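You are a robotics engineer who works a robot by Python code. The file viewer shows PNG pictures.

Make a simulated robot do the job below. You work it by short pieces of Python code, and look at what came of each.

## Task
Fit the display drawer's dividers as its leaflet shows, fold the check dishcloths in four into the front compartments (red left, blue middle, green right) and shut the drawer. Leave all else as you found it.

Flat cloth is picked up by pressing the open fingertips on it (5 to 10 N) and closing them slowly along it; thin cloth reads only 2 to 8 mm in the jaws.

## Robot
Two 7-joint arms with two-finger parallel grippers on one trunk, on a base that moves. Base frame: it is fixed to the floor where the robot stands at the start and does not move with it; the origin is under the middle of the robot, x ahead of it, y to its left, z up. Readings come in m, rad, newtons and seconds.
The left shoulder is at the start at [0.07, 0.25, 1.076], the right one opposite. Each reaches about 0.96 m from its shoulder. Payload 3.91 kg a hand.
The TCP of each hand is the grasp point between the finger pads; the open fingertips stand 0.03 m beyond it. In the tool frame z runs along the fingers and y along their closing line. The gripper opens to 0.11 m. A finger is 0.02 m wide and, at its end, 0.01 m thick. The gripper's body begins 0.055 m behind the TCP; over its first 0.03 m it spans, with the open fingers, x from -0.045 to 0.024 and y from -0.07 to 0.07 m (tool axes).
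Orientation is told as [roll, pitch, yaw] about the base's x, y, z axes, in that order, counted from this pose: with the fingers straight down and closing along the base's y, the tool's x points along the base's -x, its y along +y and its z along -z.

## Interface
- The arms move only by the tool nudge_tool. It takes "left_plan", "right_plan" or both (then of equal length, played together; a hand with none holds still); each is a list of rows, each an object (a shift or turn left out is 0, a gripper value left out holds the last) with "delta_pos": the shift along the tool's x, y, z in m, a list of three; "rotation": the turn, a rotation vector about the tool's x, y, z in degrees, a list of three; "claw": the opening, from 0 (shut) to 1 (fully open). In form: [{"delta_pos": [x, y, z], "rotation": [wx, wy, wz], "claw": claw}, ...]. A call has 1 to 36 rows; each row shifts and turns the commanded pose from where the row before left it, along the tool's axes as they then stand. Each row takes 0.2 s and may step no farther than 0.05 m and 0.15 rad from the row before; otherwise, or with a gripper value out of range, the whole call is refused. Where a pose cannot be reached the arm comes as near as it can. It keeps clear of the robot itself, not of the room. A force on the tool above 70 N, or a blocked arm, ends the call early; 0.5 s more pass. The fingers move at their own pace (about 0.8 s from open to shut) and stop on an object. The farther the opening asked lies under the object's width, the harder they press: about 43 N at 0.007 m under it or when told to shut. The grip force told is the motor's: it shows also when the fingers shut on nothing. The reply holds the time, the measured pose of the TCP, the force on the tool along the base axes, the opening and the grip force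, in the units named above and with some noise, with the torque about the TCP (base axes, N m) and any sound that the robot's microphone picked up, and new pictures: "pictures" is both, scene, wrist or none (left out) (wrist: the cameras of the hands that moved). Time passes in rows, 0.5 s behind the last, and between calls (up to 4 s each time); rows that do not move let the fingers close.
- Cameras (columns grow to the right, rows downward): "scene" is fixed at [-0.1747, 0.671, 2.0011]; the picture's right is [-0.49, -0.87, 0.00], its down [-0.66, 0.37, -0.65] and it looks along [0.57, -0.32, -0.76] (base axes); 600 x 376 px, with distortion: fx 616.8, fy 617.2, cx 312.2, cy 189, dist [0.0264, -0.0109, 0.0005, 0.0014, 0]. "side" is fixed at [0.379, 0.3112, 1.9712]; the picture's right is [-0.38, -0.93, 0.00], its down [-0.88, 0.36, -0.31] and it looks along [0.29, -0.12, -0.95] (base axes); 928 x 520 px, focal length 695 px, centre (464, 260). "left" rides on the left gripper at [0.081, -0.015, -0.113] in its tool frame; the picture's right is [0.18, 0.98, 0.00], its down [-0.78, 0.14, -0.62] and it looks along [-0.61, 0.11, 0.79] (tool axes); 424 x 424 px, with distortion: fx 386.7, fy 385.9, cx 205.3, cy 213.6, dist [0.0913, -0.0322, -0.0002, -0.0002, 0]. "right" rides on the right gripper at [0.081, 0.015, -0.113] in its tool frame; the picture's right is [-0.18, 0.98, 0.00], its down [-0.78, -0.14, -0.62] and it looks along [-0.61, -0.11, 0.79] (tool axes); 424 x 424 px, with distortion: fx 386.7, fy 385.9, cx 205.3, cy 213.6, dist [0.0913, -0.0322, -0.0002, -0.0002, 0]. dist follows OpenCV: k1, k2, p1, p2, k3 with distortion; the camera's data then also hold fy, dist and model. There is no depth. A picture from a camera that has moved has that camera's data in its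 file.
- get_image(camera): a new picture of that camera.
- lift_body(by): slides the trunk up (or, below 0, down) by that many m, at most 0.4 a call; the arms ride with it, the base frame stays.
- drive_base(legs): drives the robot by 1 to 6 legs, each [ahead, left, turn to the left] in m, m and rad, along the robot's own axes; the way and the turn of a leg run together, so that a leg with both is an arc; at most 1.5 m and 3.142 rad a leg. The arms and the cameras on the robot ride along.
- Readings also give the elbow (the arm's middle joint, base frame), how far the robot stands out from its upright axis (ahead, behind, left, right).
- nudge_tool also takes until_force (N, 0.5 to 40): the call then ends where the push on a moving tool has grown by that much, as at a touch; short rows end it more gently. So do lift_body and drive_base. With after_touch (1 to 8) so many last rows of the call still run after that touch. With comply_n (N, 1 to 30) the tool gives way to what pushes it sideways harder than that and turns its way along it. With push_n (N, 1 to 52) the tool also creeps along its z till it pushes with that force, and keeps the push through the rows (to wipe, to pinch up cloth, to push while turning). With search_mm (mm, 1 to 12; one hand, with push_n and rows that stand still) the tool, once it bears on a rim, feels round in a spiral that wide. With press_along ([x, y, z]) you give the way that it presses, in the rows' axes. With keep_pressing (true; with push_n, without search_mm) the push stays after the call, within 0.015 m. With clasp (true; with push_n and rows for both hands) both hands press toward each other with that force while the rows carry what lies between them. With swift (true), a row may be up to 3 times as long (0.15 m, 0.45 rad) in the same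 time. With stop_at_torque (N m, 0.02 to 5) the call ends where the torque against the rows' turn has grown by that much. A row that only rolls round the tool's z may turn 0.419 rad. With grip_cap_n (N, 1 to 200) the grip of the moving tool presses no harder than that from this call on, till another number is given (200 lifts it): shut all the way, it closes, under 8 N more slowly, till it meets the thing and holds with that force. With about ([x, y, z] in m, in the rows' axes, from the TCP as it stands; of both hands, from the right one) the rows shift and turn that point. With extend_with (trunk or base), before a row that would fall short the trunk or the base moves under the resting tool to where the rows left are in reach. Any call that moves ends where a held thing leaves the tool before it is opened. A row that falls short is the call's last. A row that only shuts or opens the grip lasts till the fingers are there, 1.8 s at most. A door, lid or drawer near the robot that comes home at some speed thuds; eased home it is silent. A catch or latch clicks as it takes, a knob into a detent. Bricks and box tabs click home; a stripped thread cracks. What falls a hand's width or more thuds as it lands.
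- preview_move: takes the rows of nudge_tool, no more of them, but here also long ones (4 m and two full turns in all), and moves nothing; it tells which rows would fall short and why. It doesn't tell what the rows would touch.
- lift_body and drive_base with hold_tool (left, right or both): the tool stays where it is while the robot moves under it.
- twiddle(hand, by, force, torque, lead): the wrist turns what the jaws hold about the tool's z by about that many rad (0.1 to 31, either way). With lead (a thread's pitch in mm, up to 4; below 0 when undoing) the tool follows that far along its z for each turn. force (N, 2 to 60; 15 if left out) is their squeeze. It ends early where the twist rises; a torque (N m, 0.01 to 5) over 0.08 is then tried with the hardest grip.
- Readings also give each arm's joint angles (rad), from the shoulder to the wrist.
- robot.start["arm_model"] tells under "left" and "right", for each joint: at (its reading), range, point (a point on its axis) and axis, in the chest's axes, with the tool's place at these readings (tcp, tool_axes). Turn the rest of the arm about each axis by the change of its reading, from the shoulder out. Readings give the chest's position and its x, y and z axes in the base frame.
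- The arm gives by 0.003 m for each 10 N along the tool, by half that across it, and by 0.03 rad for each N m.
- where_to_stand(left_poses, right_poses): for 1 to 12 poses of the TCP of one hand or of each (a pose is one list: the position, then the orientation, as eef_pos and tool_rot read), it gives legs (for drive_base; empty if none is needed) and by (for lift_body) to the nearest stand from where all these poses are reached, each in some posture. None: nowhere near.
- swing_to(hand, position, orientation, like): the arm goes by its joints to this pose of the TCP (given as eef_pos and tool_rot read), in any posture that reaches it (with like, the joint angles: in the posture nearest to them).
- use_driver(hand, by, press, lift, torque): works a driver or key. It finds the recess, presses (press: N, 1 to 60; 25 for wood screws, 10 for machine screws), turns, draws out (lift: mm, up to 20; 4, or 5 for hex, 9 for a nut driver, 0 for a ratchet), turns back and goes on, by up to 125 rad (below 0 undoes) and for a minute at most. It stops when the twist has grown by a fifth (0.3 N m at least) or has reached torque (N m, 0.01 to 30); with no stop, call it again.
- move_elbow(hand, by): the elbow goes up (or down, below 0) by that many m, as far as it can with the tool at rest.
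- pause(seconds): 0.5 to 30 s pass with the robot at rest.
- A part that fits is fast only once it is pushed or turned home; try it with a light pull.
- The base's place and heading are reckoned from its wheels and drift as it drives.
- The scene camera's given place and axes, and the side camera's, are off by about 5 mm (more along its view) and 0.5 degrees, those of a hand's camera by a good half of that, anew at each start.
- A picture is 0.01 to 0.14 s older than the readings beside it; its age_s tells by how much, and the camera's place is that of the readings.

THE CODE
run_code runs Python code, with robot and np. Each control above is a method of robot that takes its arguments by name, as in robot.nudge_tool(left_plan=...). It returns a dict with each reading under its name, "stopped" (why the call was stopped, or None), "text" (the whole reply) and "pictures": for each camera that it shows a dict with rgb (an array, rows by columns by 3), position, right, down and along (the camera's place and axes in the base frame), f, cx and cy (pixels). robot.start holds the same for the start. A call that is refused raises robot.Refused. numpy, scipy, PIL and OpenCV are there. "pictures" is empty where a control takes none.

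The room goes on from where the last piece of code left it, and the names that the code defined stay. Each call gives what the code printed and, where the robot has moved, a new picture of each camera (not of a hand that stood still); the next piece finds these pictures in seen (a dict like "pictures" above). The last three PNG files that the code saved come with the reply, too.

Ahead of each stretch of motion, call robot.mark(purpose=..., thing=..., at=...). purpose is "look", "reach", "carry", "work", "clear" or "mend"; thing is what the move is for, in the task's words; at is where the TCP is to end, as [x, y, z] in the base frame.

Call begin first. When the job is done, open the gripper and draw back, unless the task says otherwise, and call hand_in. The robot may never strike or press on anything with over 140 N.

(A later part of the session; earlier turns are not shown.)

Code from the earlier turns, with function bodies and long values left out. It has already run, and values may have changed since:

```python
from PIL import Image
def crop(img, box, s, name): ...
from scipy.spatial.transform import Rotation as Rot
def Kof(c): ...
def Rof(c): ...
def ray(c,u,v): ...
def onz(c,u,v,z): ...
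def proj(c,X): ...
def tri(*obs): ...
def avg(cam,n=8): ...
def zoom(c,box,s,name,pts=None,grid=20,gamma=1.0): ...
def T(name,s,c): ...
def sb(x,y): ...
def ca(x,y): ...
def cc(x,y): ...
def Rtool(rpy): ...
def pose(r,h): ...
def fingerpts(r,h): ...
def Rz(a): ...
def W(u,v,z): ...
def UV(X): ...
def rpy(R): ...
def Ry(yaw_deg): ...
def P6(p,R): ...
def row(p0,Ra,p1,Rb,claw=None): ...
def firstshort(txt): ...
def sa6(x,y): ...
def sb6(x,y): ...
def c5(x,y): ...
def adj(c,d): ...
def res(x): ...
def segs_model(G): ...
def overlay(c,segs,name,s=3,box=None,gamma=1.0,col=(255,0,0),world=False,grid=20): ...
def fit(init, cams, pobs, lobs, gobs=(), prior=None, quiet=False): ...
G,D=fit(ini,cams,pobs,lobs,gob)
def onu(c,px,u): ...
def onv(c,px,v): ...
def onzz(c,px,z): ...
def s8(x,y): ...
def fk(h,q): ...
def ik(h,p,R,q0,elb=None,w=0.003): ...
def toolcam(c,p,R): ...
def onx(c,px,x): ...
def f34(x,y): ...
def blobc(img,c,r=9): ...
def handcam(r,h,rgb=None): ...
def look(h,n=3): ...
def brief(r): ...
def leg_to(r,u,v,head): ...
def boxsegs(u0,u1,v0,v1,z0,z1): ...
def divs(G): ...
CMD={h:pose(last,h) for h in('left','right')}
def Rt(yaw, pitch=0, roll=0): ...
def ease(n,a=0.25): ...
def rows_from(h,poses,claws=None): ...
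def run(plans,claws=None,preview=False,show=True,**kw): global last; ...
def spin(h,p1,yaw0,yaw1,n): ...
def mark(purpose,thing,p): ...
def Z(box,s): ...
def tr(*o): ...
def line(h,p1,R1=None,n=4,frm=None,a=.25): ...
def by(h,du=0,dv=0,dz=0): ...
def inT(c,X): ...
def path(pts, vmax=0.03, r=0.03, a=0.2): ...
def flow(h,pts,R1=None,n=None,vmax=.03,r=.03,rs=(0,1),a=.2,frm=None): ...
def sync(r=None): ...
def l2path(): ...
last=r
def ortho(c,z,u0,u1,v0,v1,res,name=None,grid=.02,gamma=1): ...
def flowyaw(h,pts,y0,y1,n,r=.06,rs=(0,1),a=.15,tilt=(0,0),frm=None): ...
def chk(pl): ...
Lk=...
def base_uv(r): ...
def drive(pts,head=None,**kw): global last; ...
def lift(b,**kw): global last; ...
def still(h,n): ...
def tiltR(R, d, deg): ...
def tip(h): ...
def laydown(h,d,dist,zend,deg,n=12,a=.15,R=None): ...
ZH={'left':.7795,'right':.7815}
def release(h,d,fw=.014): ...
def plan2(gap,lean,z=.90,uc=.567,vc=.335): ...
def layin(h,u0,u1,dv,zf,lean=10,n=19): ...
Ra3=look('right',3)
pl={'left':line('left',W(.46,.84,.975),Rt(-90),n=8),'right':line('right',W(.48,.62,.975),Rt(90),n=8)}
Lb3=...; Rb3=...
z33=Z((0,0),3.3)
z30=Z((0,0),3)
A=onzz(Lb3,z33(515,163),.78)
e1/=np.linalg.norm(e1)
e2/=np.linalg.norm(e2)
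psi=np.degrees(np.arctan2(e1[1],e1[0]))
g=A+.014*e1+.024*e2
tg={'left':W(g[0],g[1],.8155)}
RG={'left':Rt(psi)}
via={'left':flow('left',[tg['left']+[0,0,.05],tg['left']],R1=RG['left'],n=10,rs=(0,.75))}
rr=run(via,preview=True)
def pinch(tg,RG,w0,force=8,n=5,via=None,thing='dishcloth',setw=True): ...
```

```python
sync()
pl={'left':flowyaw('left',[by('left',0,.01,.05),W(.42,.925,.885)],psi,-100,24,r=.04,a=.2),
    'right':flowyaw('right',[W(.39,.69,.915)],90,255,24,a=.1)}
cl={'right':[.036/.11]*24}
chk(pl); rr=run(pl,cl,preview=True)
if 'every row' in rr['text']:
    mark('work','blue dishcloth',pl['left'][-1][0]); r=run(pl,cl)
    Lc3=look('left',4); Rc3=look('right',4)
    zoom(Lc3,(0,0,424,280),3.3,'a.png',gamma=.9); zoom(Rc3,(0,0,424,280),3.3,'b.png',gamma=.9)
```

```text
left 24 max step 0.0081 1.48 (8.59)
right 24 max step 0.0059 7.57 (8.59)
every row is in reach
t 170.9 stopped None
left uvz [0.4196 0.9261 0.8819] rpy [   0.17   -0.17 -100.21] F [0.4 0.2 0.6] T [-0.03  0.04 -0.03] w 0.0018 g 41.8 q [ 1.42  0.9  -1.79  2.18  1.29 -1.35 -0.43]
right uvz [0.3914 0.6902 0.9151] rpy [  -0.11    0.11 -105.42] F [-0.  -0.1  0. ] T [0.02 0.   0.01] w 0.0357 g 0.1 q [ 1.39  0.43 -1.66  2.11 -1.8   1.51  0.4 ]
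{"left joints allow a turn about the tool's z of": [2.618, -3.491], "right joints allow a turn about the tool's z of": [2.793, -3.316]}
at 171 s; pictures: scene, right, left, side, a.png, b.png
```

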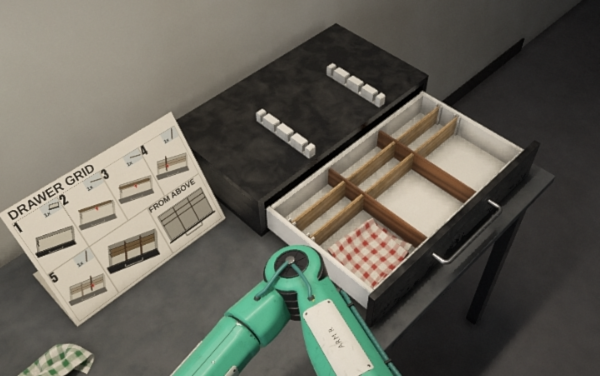

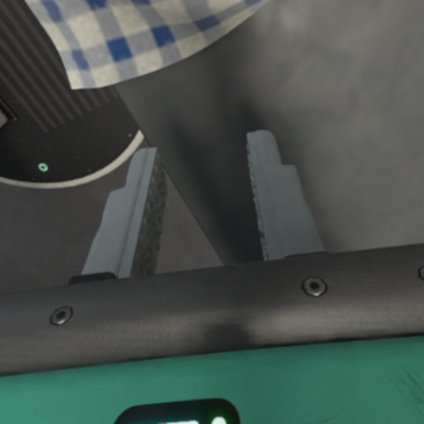

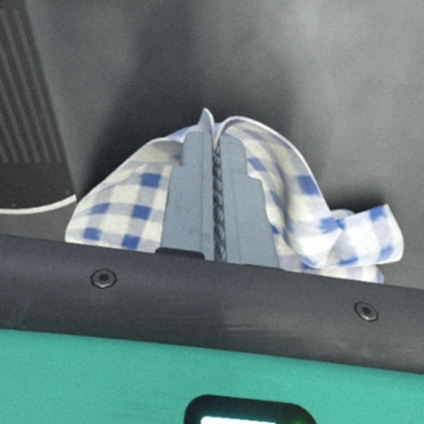

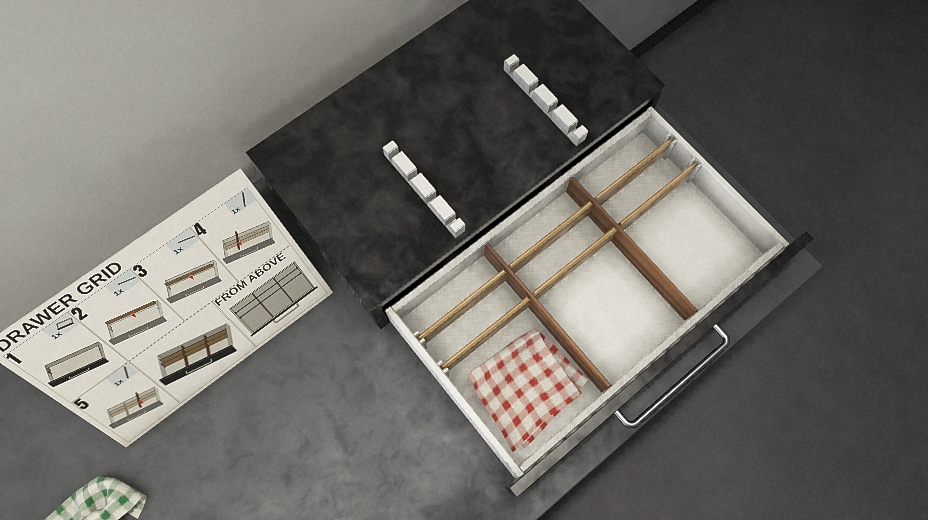

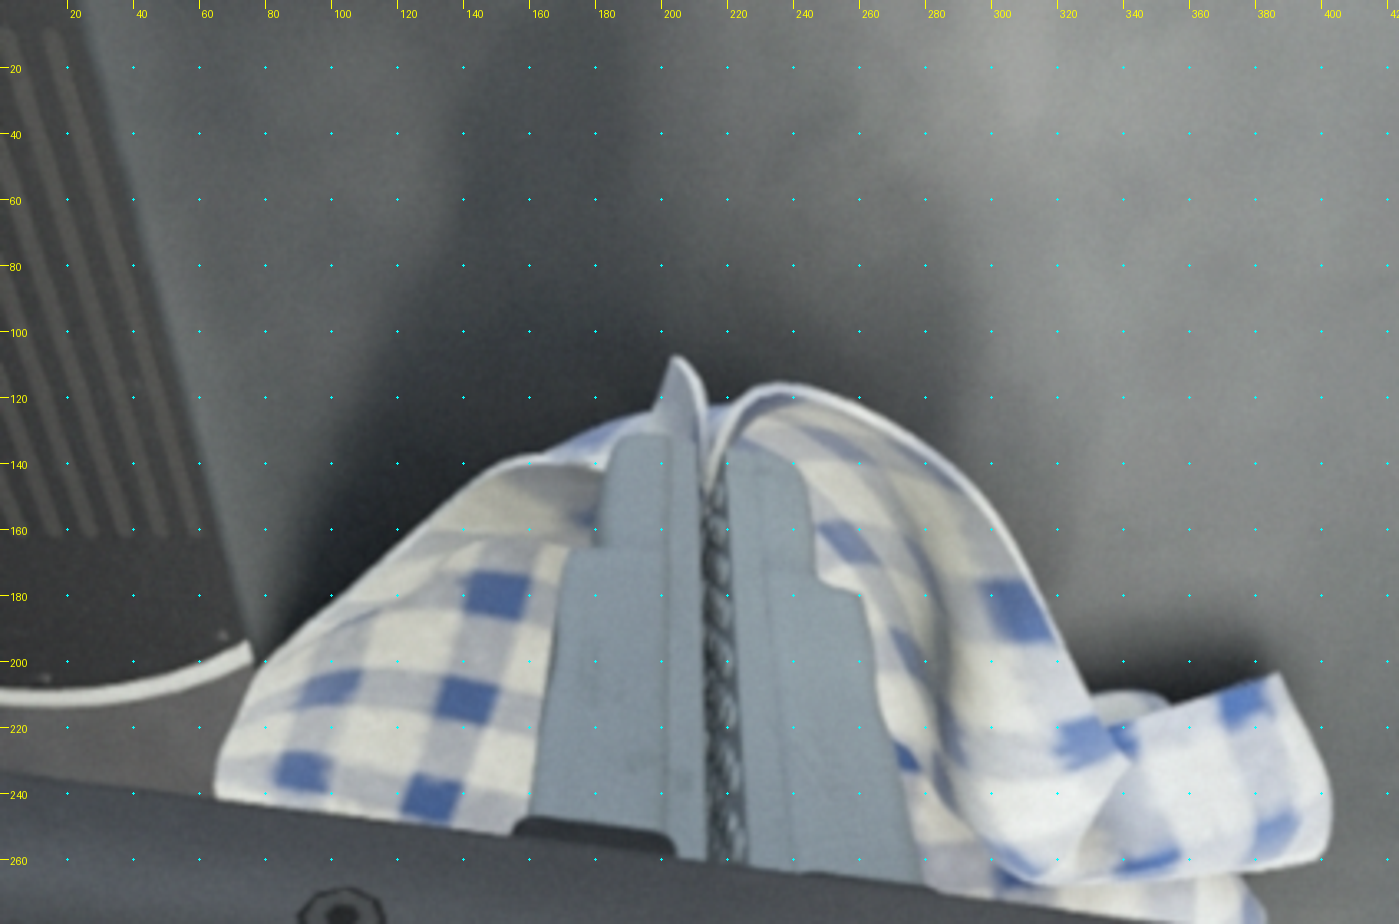

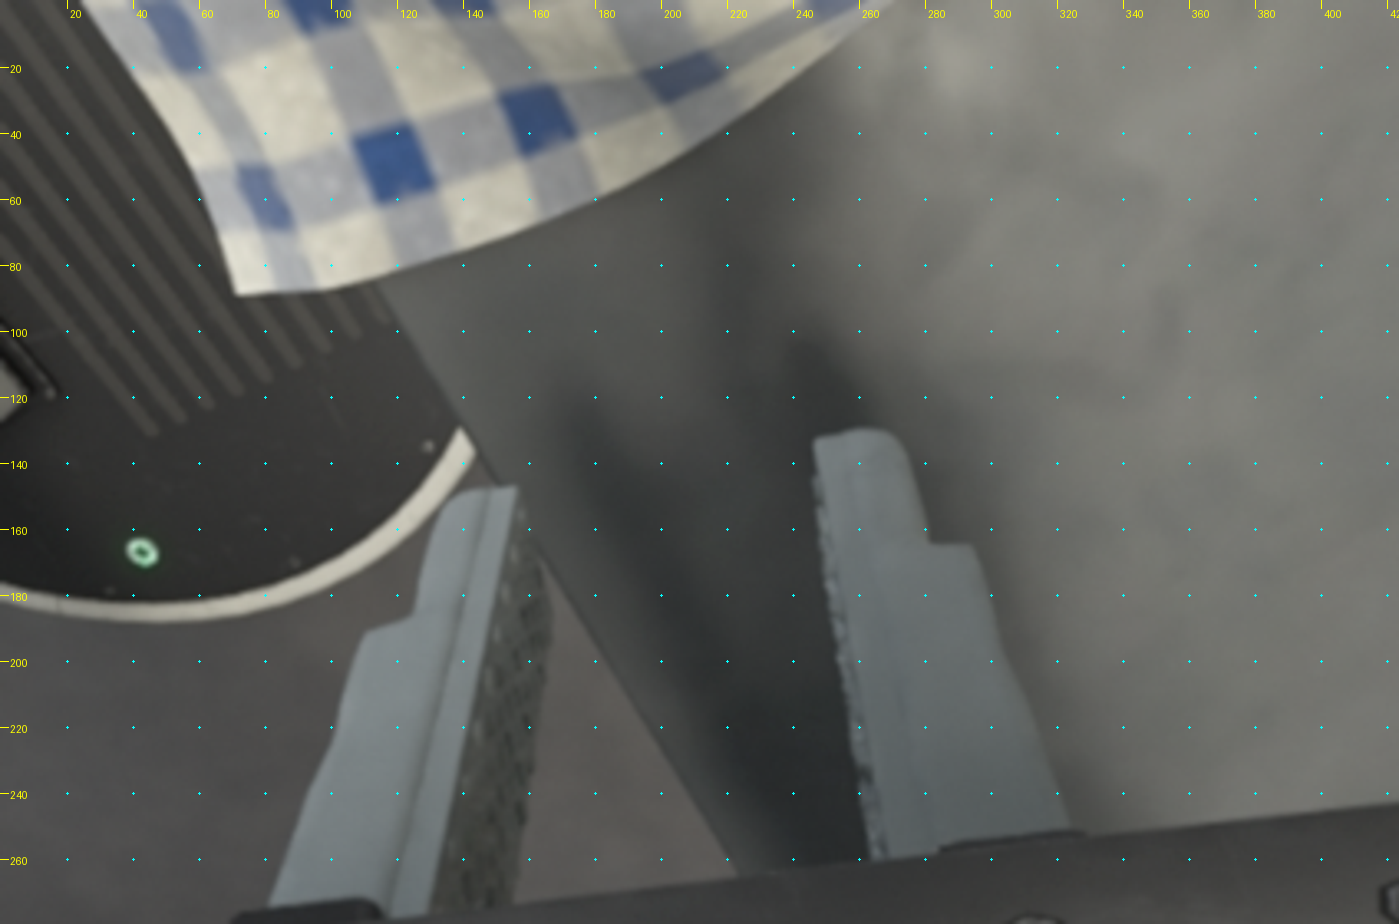

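```python
a=ortho(Lc3,.785,.27,.62,.62,1.0,.0004); b=ortho(Rc3,.782,.27,.62,.62,1.0,.0004,'b.png',grid=.02); _=ortho(Lc3,.79,.27,.62,.62,1.0,.0004,'a.png',grid=.02)
```

```text
at 171 s; pictures: b.png, a.png
```

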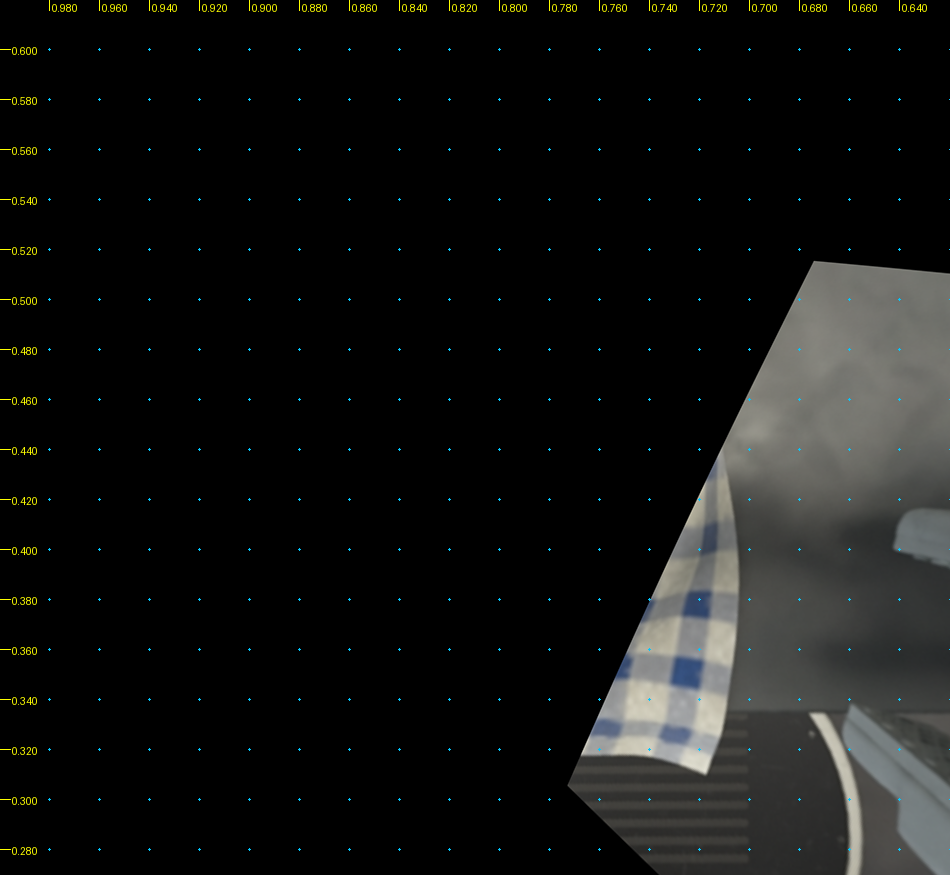

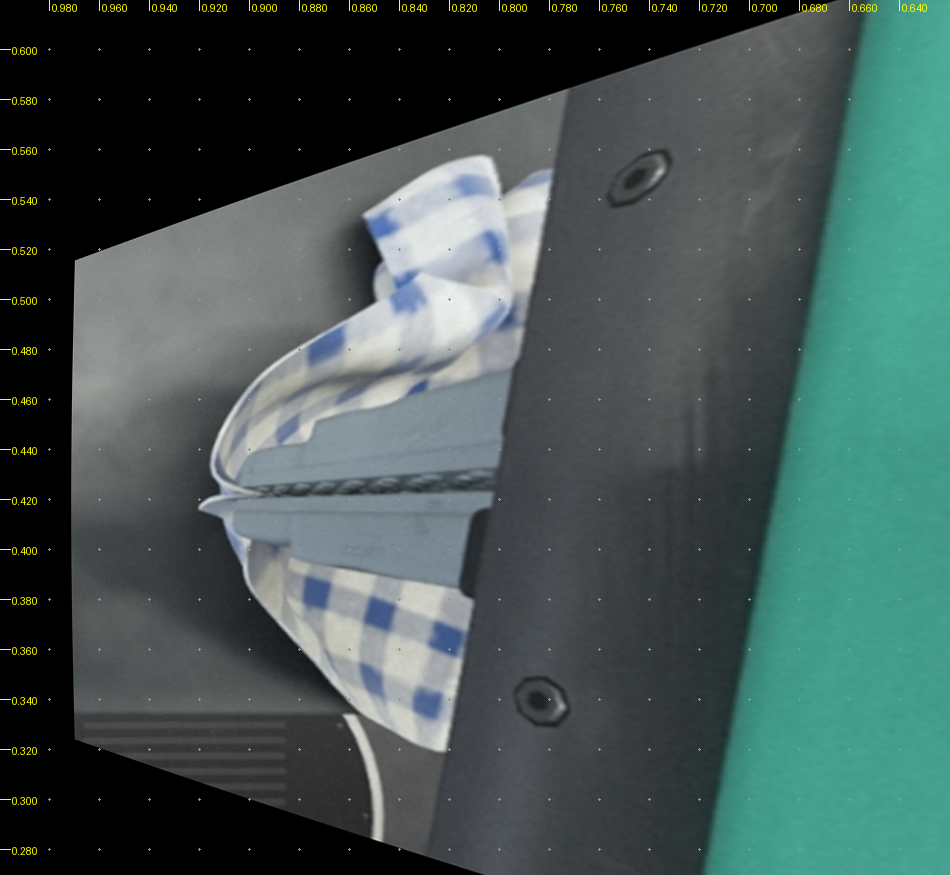

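```python
sync()
pl={'left':flowyaw('left',[W(.575,.965,.87)],-100,-135,12,a=.25),
    'right':flowyaw('right',[W(.39,.775,.915)],255,228,12,a=.25)}
chk(pl); rr=run(pl,preview=True)
if 'every row' in rr['text']:
    mark('work','blue dishcloth',pl['left'][-1][0]); r=run(pl)
    Lc3=look('left',4); Rc3=look('right',4)
    zoom(Rc3,(0,0,424,280),3.3,'a.png',gamma=.9); _=ortho(Rc3,.782,.27,.55,.62,.92,.0003,'b.png',grid=.02)
```

```text
left 12 max step 0.0175 3.8 (8.59)
right 12 max step 0.0093 2.9 (8.59)
every row is in reach
t 174.4 stopped None
left uvz [0.575  0.9648 0.8704] rpy [   0.      0.11 -134.7 ] F [-0.   0.3  0.4] T [-0.05 -0.    0.04] w 0.0018 g 42.9 q [ 1.45  0.78 -1.77  1.69  1.44 -1.3  -1.42]
right uvz [0.3893 0.7745 0.9159] rpy [   0.29    0.   -131.84] F [-0.1 -0.6 -0.2] T [ 0.08 -0.01  0.  ] w 0.0357 g 0.1 q [ 1.36  0.21 -1.63  1.96 -1.81  1.56  0.93]
{"left joints allow a turn about the tool's z of": [1.571, -4.363], "right joints allow a turn about the tool's z of": [2.269, -3.84]}
at 174 s; pictures: scene, right, left, side, a.png, b.png
```

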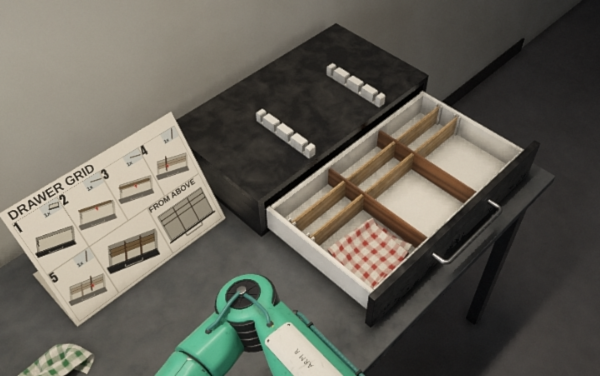

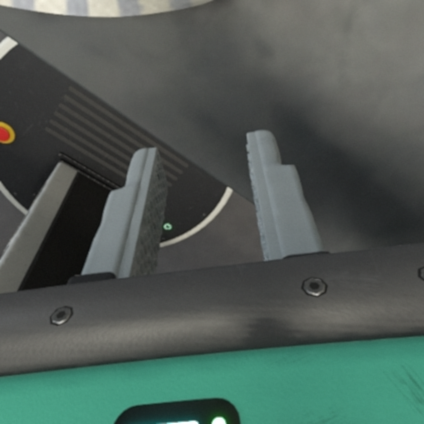

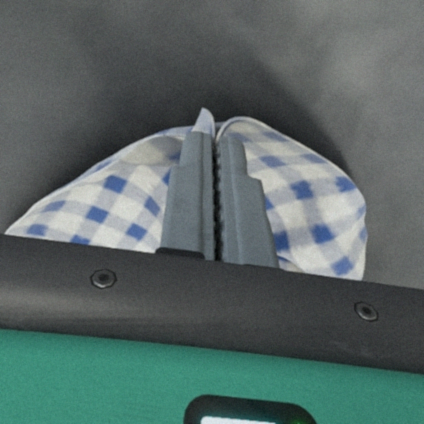

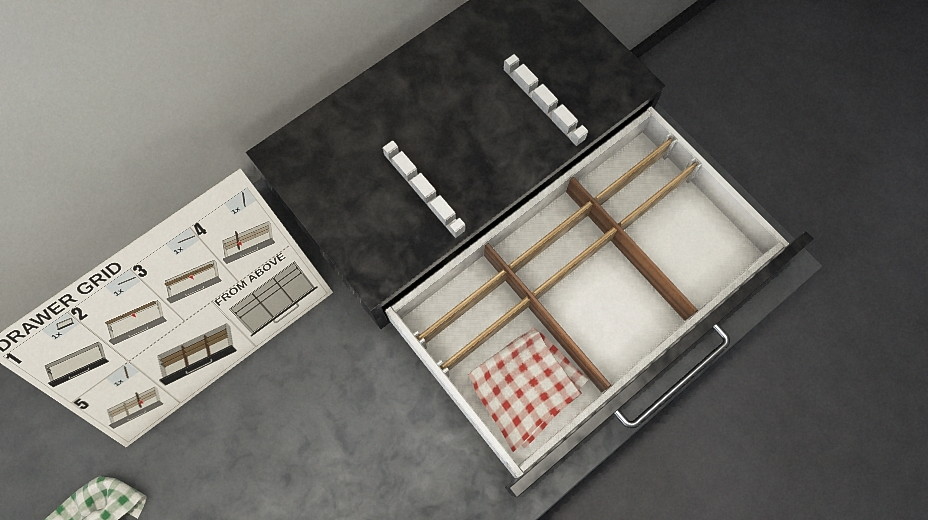

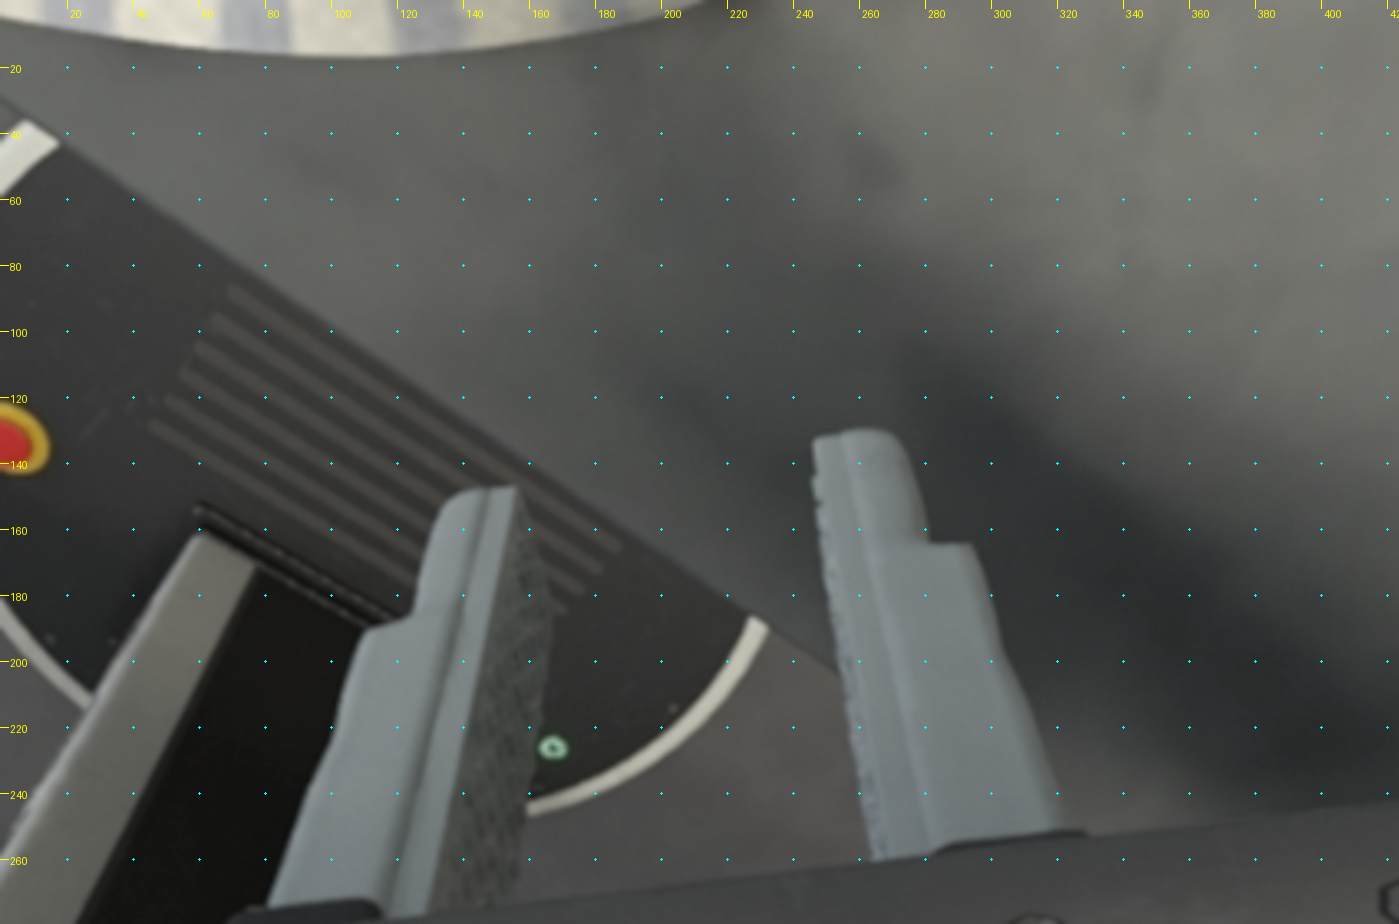

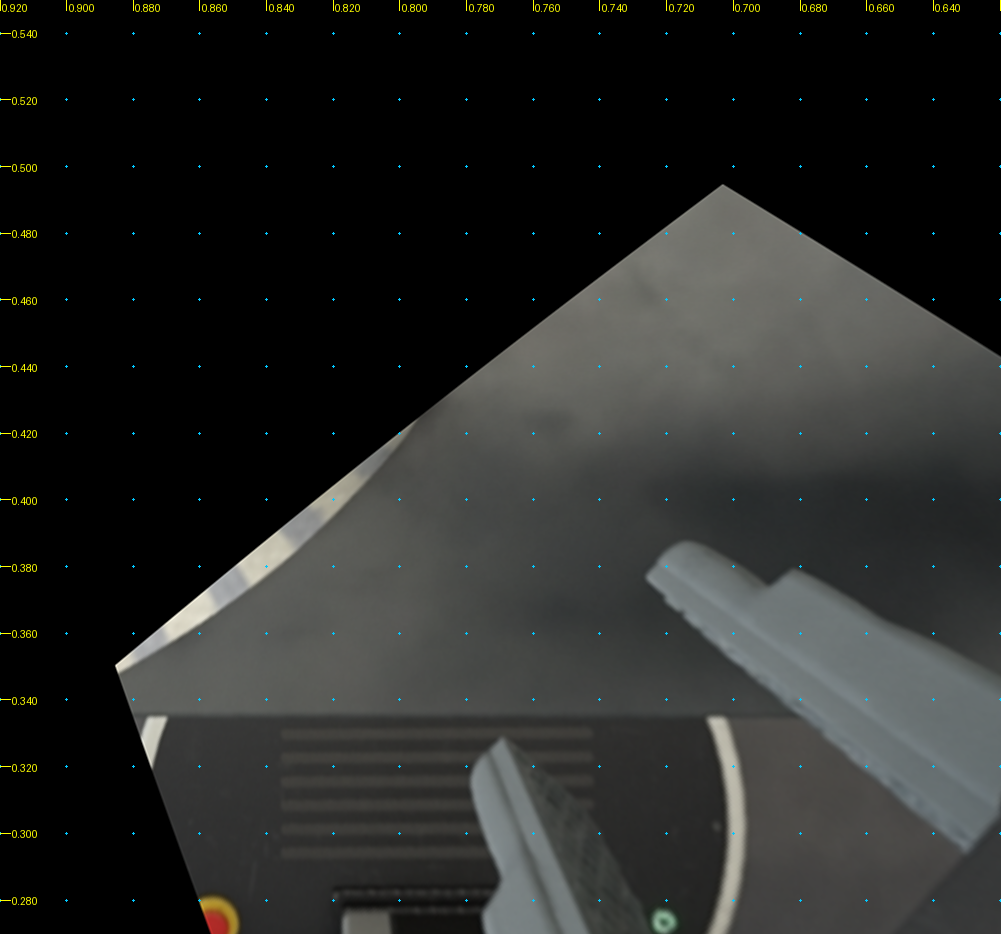

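```python
sync()
pl={'left':flowyaw('left',[W(.635,.985,.87)],-135,-155,10,a=.25),
    'right':flowyaw('right',[W(.425,.905,.93)],228,207,10,a=.25)}
chk(pl); rr=run(pl,preview=True)
if 'every row' in rr['text']:
    mark('work','blue dishcloth',pl['left'][-1][0]); r=run(pl)
    Lc3=look('left',4); Rc3=look('right',4)
    _=ortho(Rc3,.782,.3,.56,.76,1.06,.0003,'b.png',grid=.02)
```

```text
left 10 max step 0.0082 2.64 (8.59)
right 10 max step 0.0177 2.75 (8.59)
every row is in reach
t 176.8 stopped None
left uvz [0.636  0.9843 0.8694] rpy [  -0.29    0.   -155.21] F [ 0.2 -0.2  0.2] T [0.01 0.02 0.04] w 0.0018 g 42.8 q [ 1.47  0.7  -1.78  1.46  1.52 -1.3  -1.94]
right uvz [0.4245 0.9055 0.9301] rpy [  -0.23    0.11 -153.04] F [-0.1 -0.2 -0.3] T [ 0.03 -0.01  0.  ] w 0.0357 g 0.1 q [ 1.36 -0.11 -1.56  1.56 -1.78  1.59  1.2 ]
{"left joints allow a turn about the tool's z of": [1.047, -4.887], "right joints allow a turn about the tool's z of": [1.92, -4.189]}
at 177 s; pictures: scene, right, left, side, b.png
```

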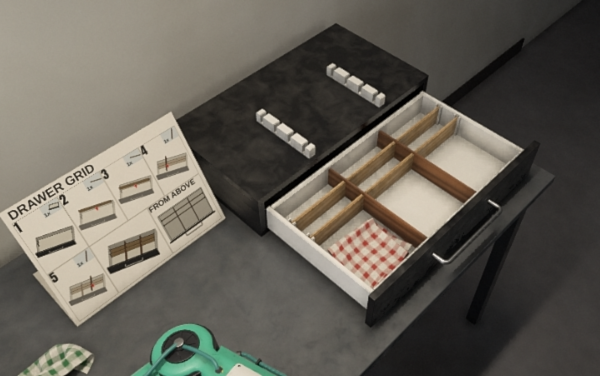

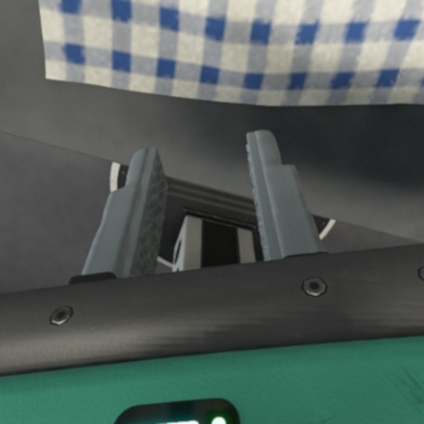

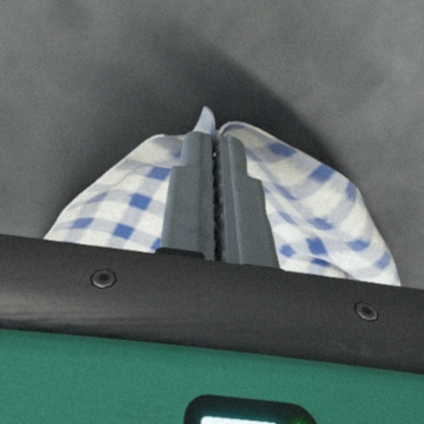

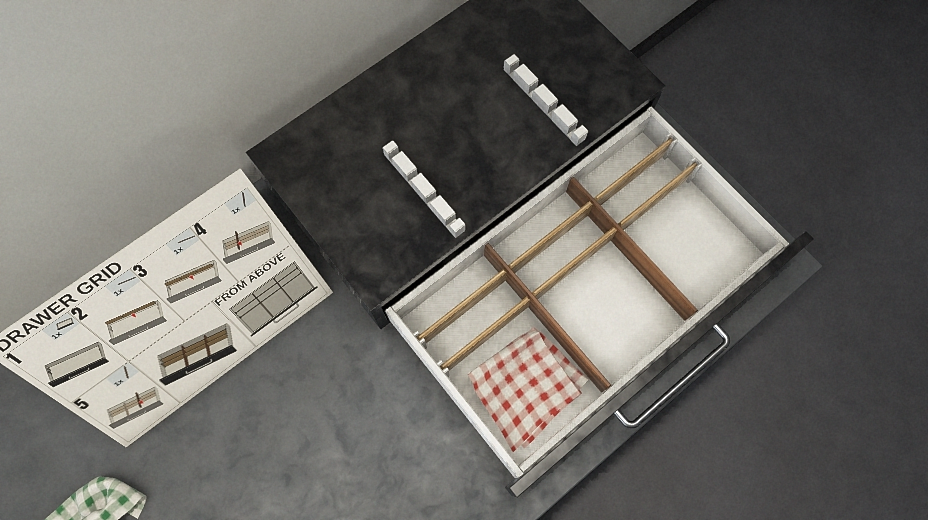

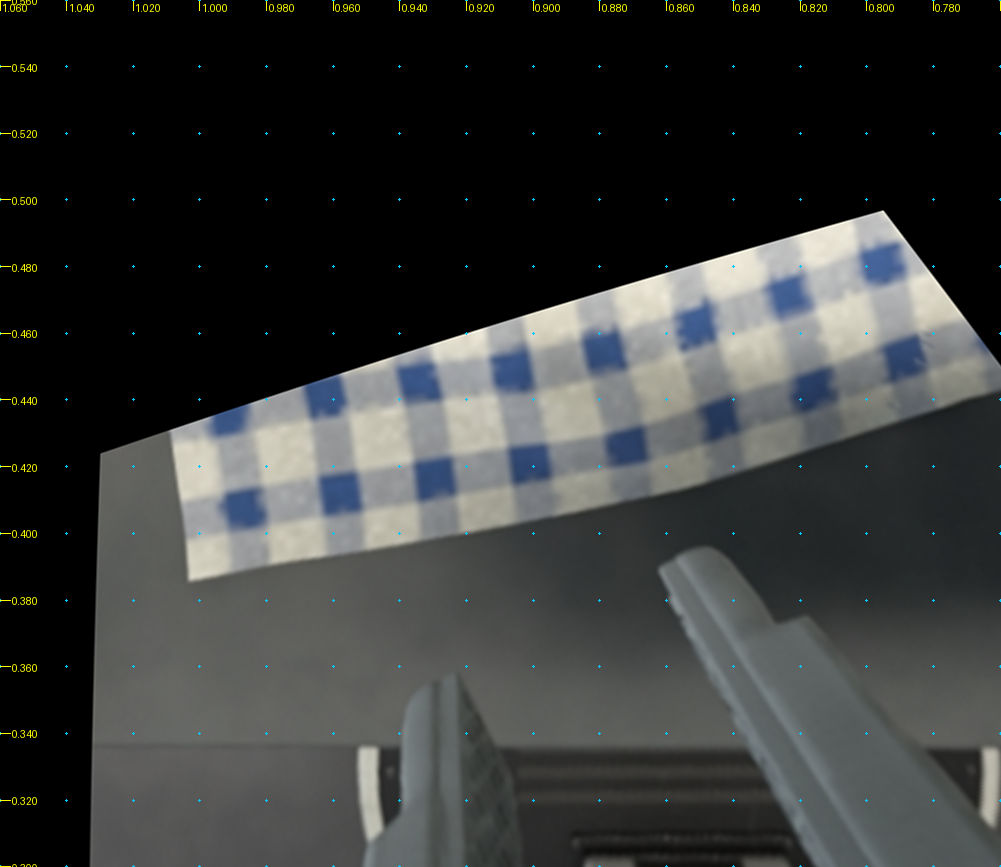

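```python
B=np.array([.386,1.003]); e1=np.array([np.cos(np.radians(7)),np.sin(np.radians(7))]); e2=np.array([np.cos(np.radians(-81)),np.sin(np.radians(-81))])
g=B+.014*e1+.024*e2
sync()
tg={'right':W(g[0],g[1],.8175)}; RG={'right':Rt(188)}
via={'right':flow('right',[tg['right']+[0,0,.045],tg['right']],R1=RG['right'],n=8,rs=(0,.75))}
rr=run(via,preview=True)
if 'every row' in rr['text']: r=pinch(tg,RG,.034,7,via=via,thing='blue dishcloth')
```

```text
every row is in reach
t 182.1 stopped None
left uvz [0.6357 0.984  0.8696] rpy [  -0.29    0.11 -155.21] F [0.1 0.1 0.4] T [-0.01  0.02  0.04] w 0.0018 g 43.2 q [ 1.47  0.7  -1.78  1.46  1.52 -1.3  -1.94]
right uvz [0.4039 0.9807 0.8113] rpy [   0.11   -0.11 -171.83] F [ 0.1 -1.4  7.5] T [-0.01  0.03  0.  ] w 0.0022 g 42.1 q [ 1.18 -0.32 -1.7   1.24 -1.92  1.45  1.46]
{"right joints allow a turn about the tool's z of": [1.571, -4.363]}
at 182 s; pictures: scene, right, side
```

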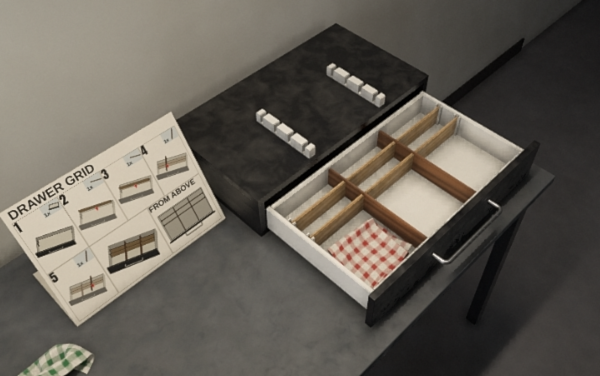

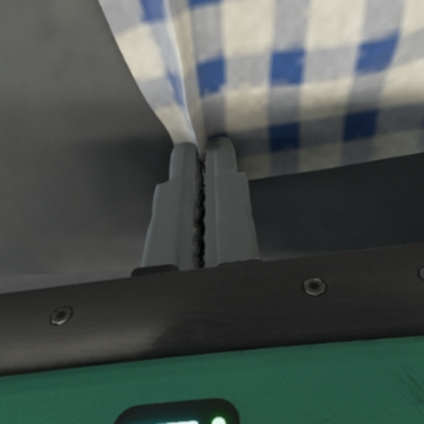

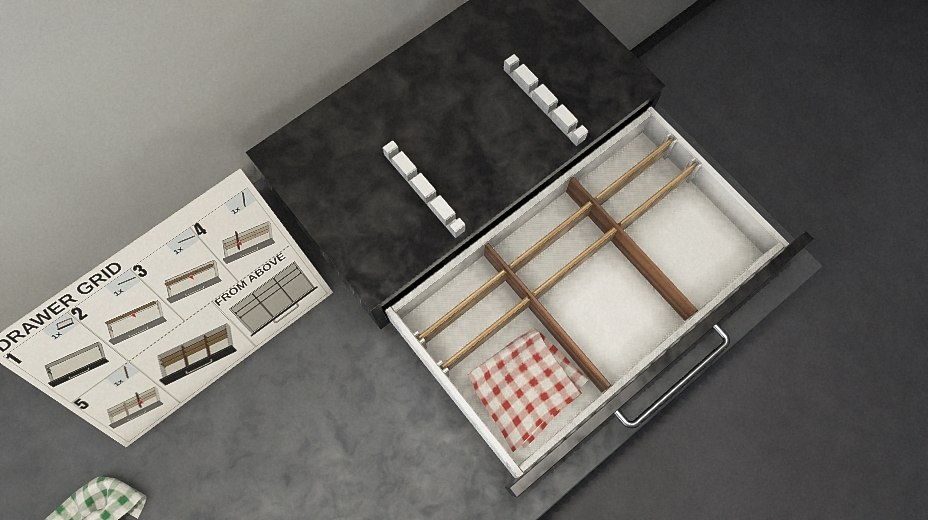

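```python
sync()
pl={'left':flow('left',[W(.655,.93,.95),W(.672,.80,1.11)],R1=Rt(180),n=18,r=.1),
    'right':flow('right',[W(.41,.93,.93),W(.414,.80,1.112)],R1=Rt(180),n=18,r=.1)}
print([round(np.linalg.norm(a[0]-b[0]),3) for a,b in zip(pl['left'],pl['right'])])
chk(pl); rr=run(pl,preview=True)
if 'every row' in rr['text']:
    mark('work','blue dishcloth',pl['left'][-1][0]); r=run(pl)
    b=base_uv(last); mark('carry','blue dishcloth',W(.70,.44,1.11))
    if not r['stopped']: r=drive([(b[0]+.03,b[1]-.35)])
```

```text
[np.float64(0.239), np.float64(0.24), np.float64(0.241), np.float64(0.243), np.float64(0.244), np.float64(0.246), np.float64(0.247), np.float64(0.248), np.float64(0.25), np.float64(0.251), np.float64(0.252), np.float64(0.253), np.float64(0.254), np.float64(0.255), np.float64(0.256), np.float64(0.257), np.float64(0.258), np.float64(0.258)]
left 18 max step 0.0208 1.69 (8.59)
right 18 max step 0.024 0.56 (8.59)
every row is in reach
t 186.1 stopped None
left uvz [0.672  0.8005 1.1109] rpy [  0.29  -0.52 179.98] F [-2.3  0.4  0.1] T [-0.04  0.1   0.04] w 0.0018 g 42.3 q [ 1.75  0.33 -1.61  1.24  1.73 -1.65 -2.23]
right uvz [0.4137 0.7986 1.1096] rpy [   0.29    0.11 -179.91] F [ 2.3 -0.1 -0.2] T [ 0.01 -0.07  0.04] w 0.0022 g 41.4 q [ 1.65  0.13 -1.38  1.84 -1.45  1.74  1.74]
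{"left joints allow a turn about the tool's z of": [0.698, -5.585], "right joints allow a turn about the tool's z of": [1.222, -4.712]}
t 189.2 stopped None
left uvz [0.7058 0.454  1.1103] rpy [   0.29   -0.52 -179.79] F [-2.2  0.1  0.5] T [-0.03  0.11  0.05] w 0.0018 g 42.4 q [ 1.75  0.33 -1.61  1.24  1.73 -1.65 -2.23]
right uvz [0.4473 0.4511 1.1104] rpy [  0.     0.11 179.86] F [ 2.3 -0.1 -0.2] T [ 0.03 -0.08  0.04] w 0.0022 g 41.7 q [ 1.65  0.13 -1.38  1.85 -1.45  1.74  1.74]
base [0.0165 0.3653] 0.8610216596011852
at 190 s; pictures: scene, right, left, side
```

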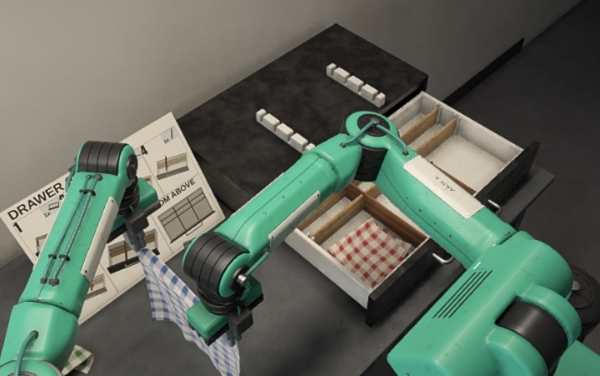

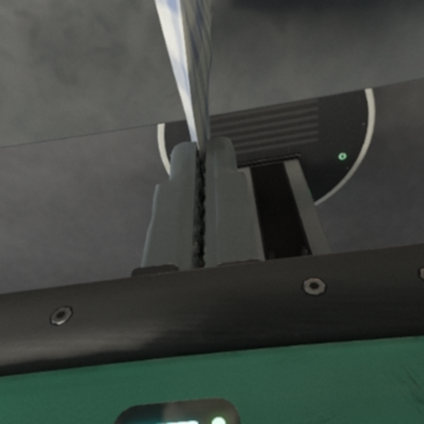

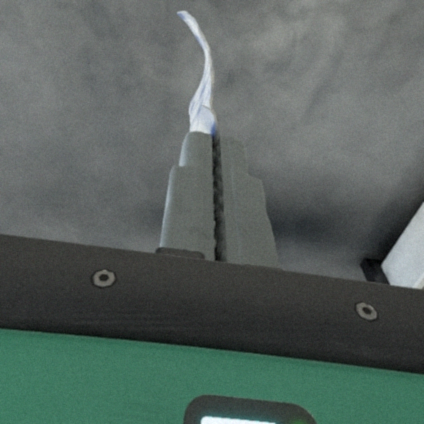

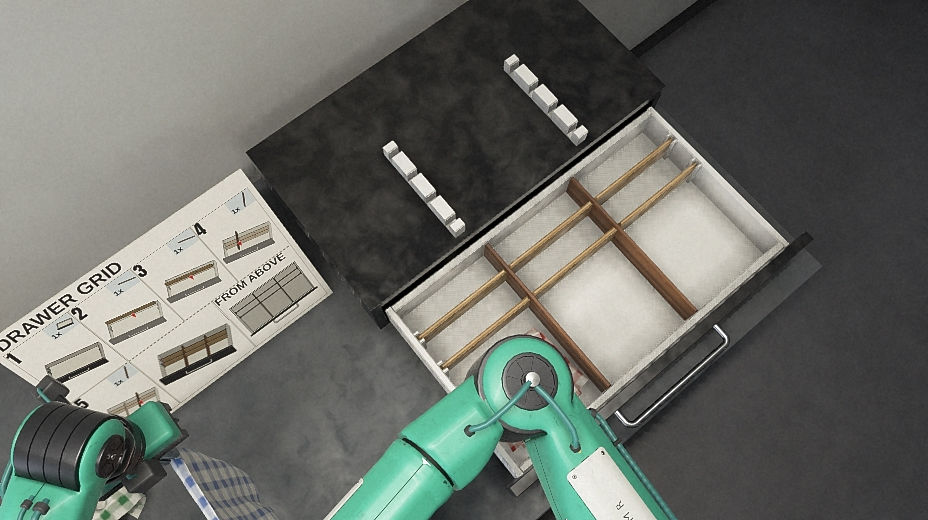

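```python
Cx=adj(avg('scene',4),D['C']); Sx=adj(avg('side',4),D['S'])
zoom(Cx,(110,220,290,376),7,'a.png',grid=0,gamma=.8); zoom(Sx,(130,420,320,520),7,'b.png',grid=0,gamma=.8)
Lx=look('left',3); zoom(Lx,(140,0,290,160),6,'c.png',grid=10)
print(tr((Lx,(178,12)),(Cx,(153,319))))
```

```text
(array([0.7044, 0.4772, 0.846 ]), [0.0037, 0.0037])
at 193 s; pictures: a.png, b.png, c.png
```

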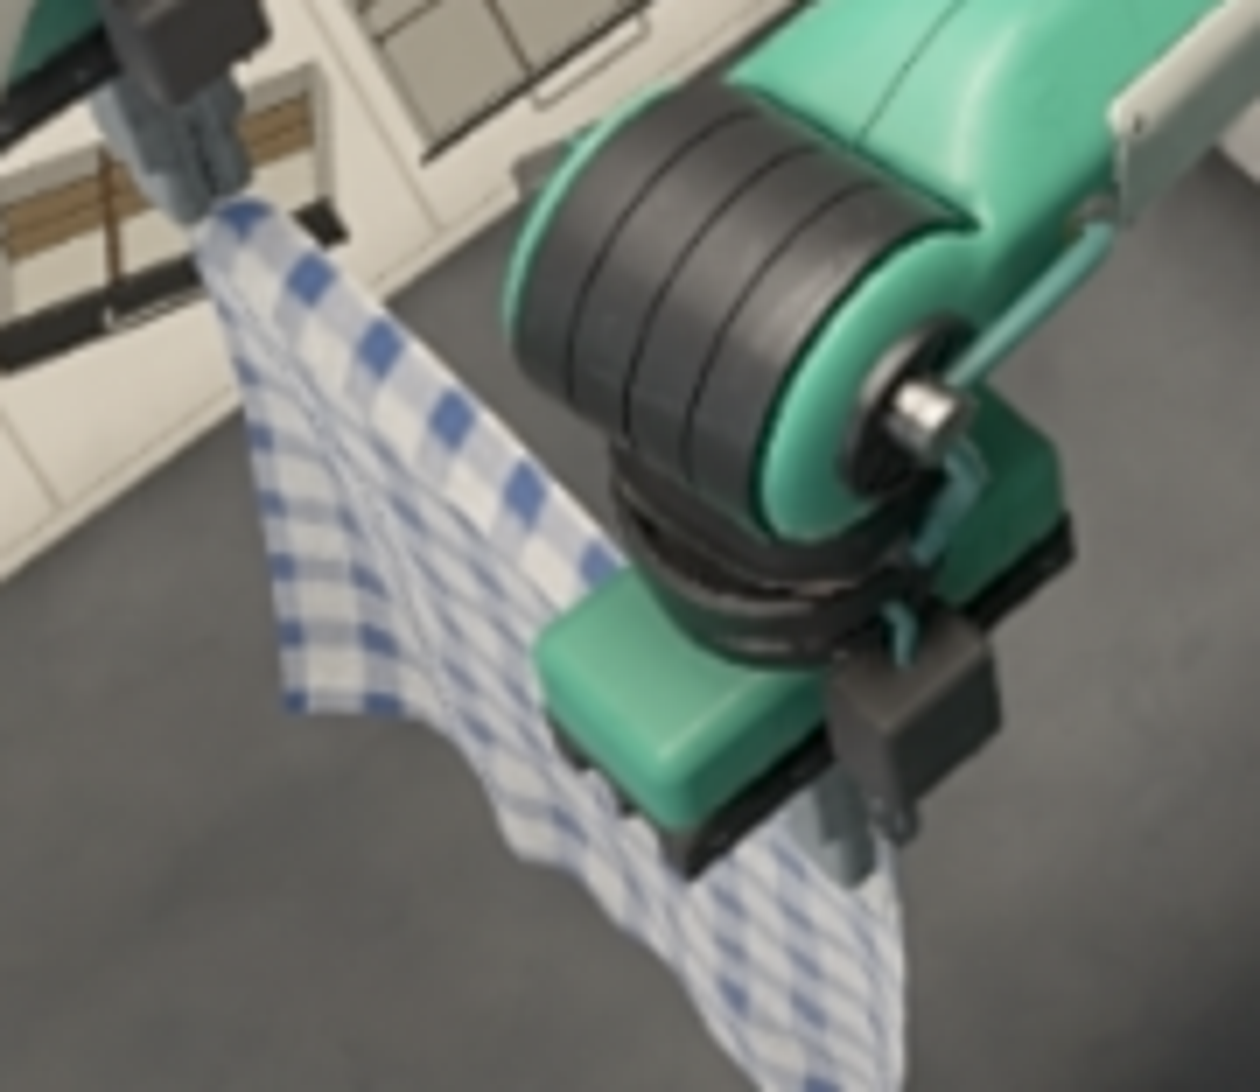

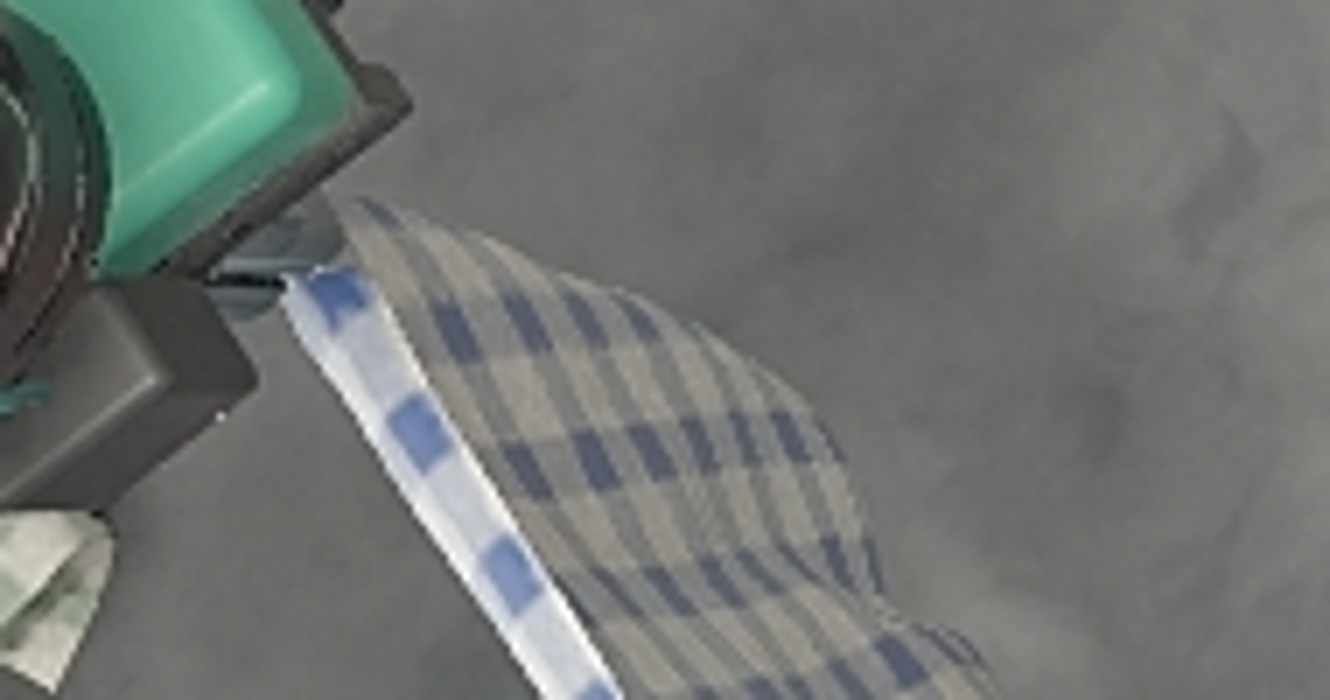

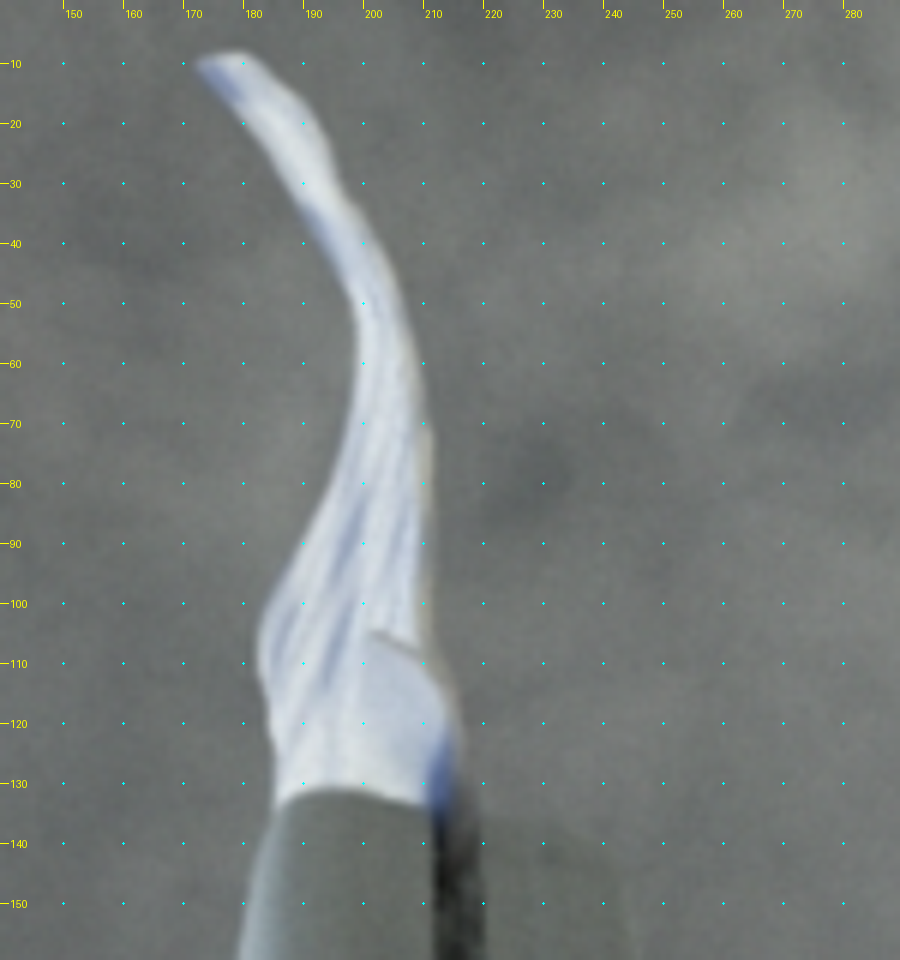

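```python
def tippath(h,pts,R=None,n=None,r=.02,vmax=.02,leans=None,a=.2):
    R=CMD[h][1] if R is None else R; q,s,n0=path([tip(h)]+list(pts),vmax,r,a); n=n or n0; out=[]; Ra=CMD[h][1]
    rv=Rot.from_matrix(Ra.T@R).as_rotvec()
    for e in ease(n,a):
        t=np.array([np.interp(e*s[-1],s,q[:,k]) for k in range(3)]); Rn=Ra@Rot.from_rotvec(rv*e).as_matrix(); out.append((t-.03*Rn[:,2],Rn))
    return out
sync(); U={'left':.704,'right':.449}
pl={h:tippath(h,[W(U[h],.455,ZH[h]+.262),W(U[h],.255,ZH[h]+.08)],Rt(180),n=18) for h in U}
chk(pl); rr=run(pl,preview=True)
if 'every row' in rr['text']:
    mark('work','blue dishcloth',pl['left'][-1][0]); r=run(pl)
    Cx=adj(avg('scene',3),D['C']); Sx=adj(avg('side',3),D['S']); Lx=look('left',3); Rx=look('right',3)
    ims=[ortho(c,.781,.38,.78,.2,.52,.0005,'a.png',grid=.02) is None or Image.open('a.png').copy() for c in(Cx,Sx,Lx,Rx)]
    def sheet(ims,name,cols=2):
        w,h=ims[0].size; S=Image.new('RGB',(w*cols,h*((len(ims)+cols-1)//cols)))
        for i,m in enumerate(ims): S.paste(m,(w*(i%cols),h*(i//cols)))
        S.save(name)
    sheet(ims,'a.png')
```

```text
left 18 max step 0.0209 0.04 (8.59)
right 18 max step 0.0208 0.01 (8.59)
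every row is in reach
t 197.7 stopped None
left uvz [0.704  0.2565 0.8899] rpy [   0.23    0.11 -179.68] F [-0.5  0.   0.7] T [0.01 0.13 0.04] w 0.0018 g 42.9 q [ 1.44 -0.15 -1.7   0.79  1.55 -1.39 -2.19]
right uvz [0.4488 0.2554 0.8913] rpy [  0.11   0.11 179.86] F [ 1.1 -0.   0. ] T [ 0.   -0.05  0.04] w 0.0022 g 41.7 q [ 1.32  0.67 -1.66  2.15 -1.87  1.48  1.52]
{"left joints allow a turn about the tool's z of": [0.698, -5.236], "right joints allow a turn about the tool's z of": [1.571, -4.538]}
at 198 s; pictures: scene, right, left, side, a.png
```

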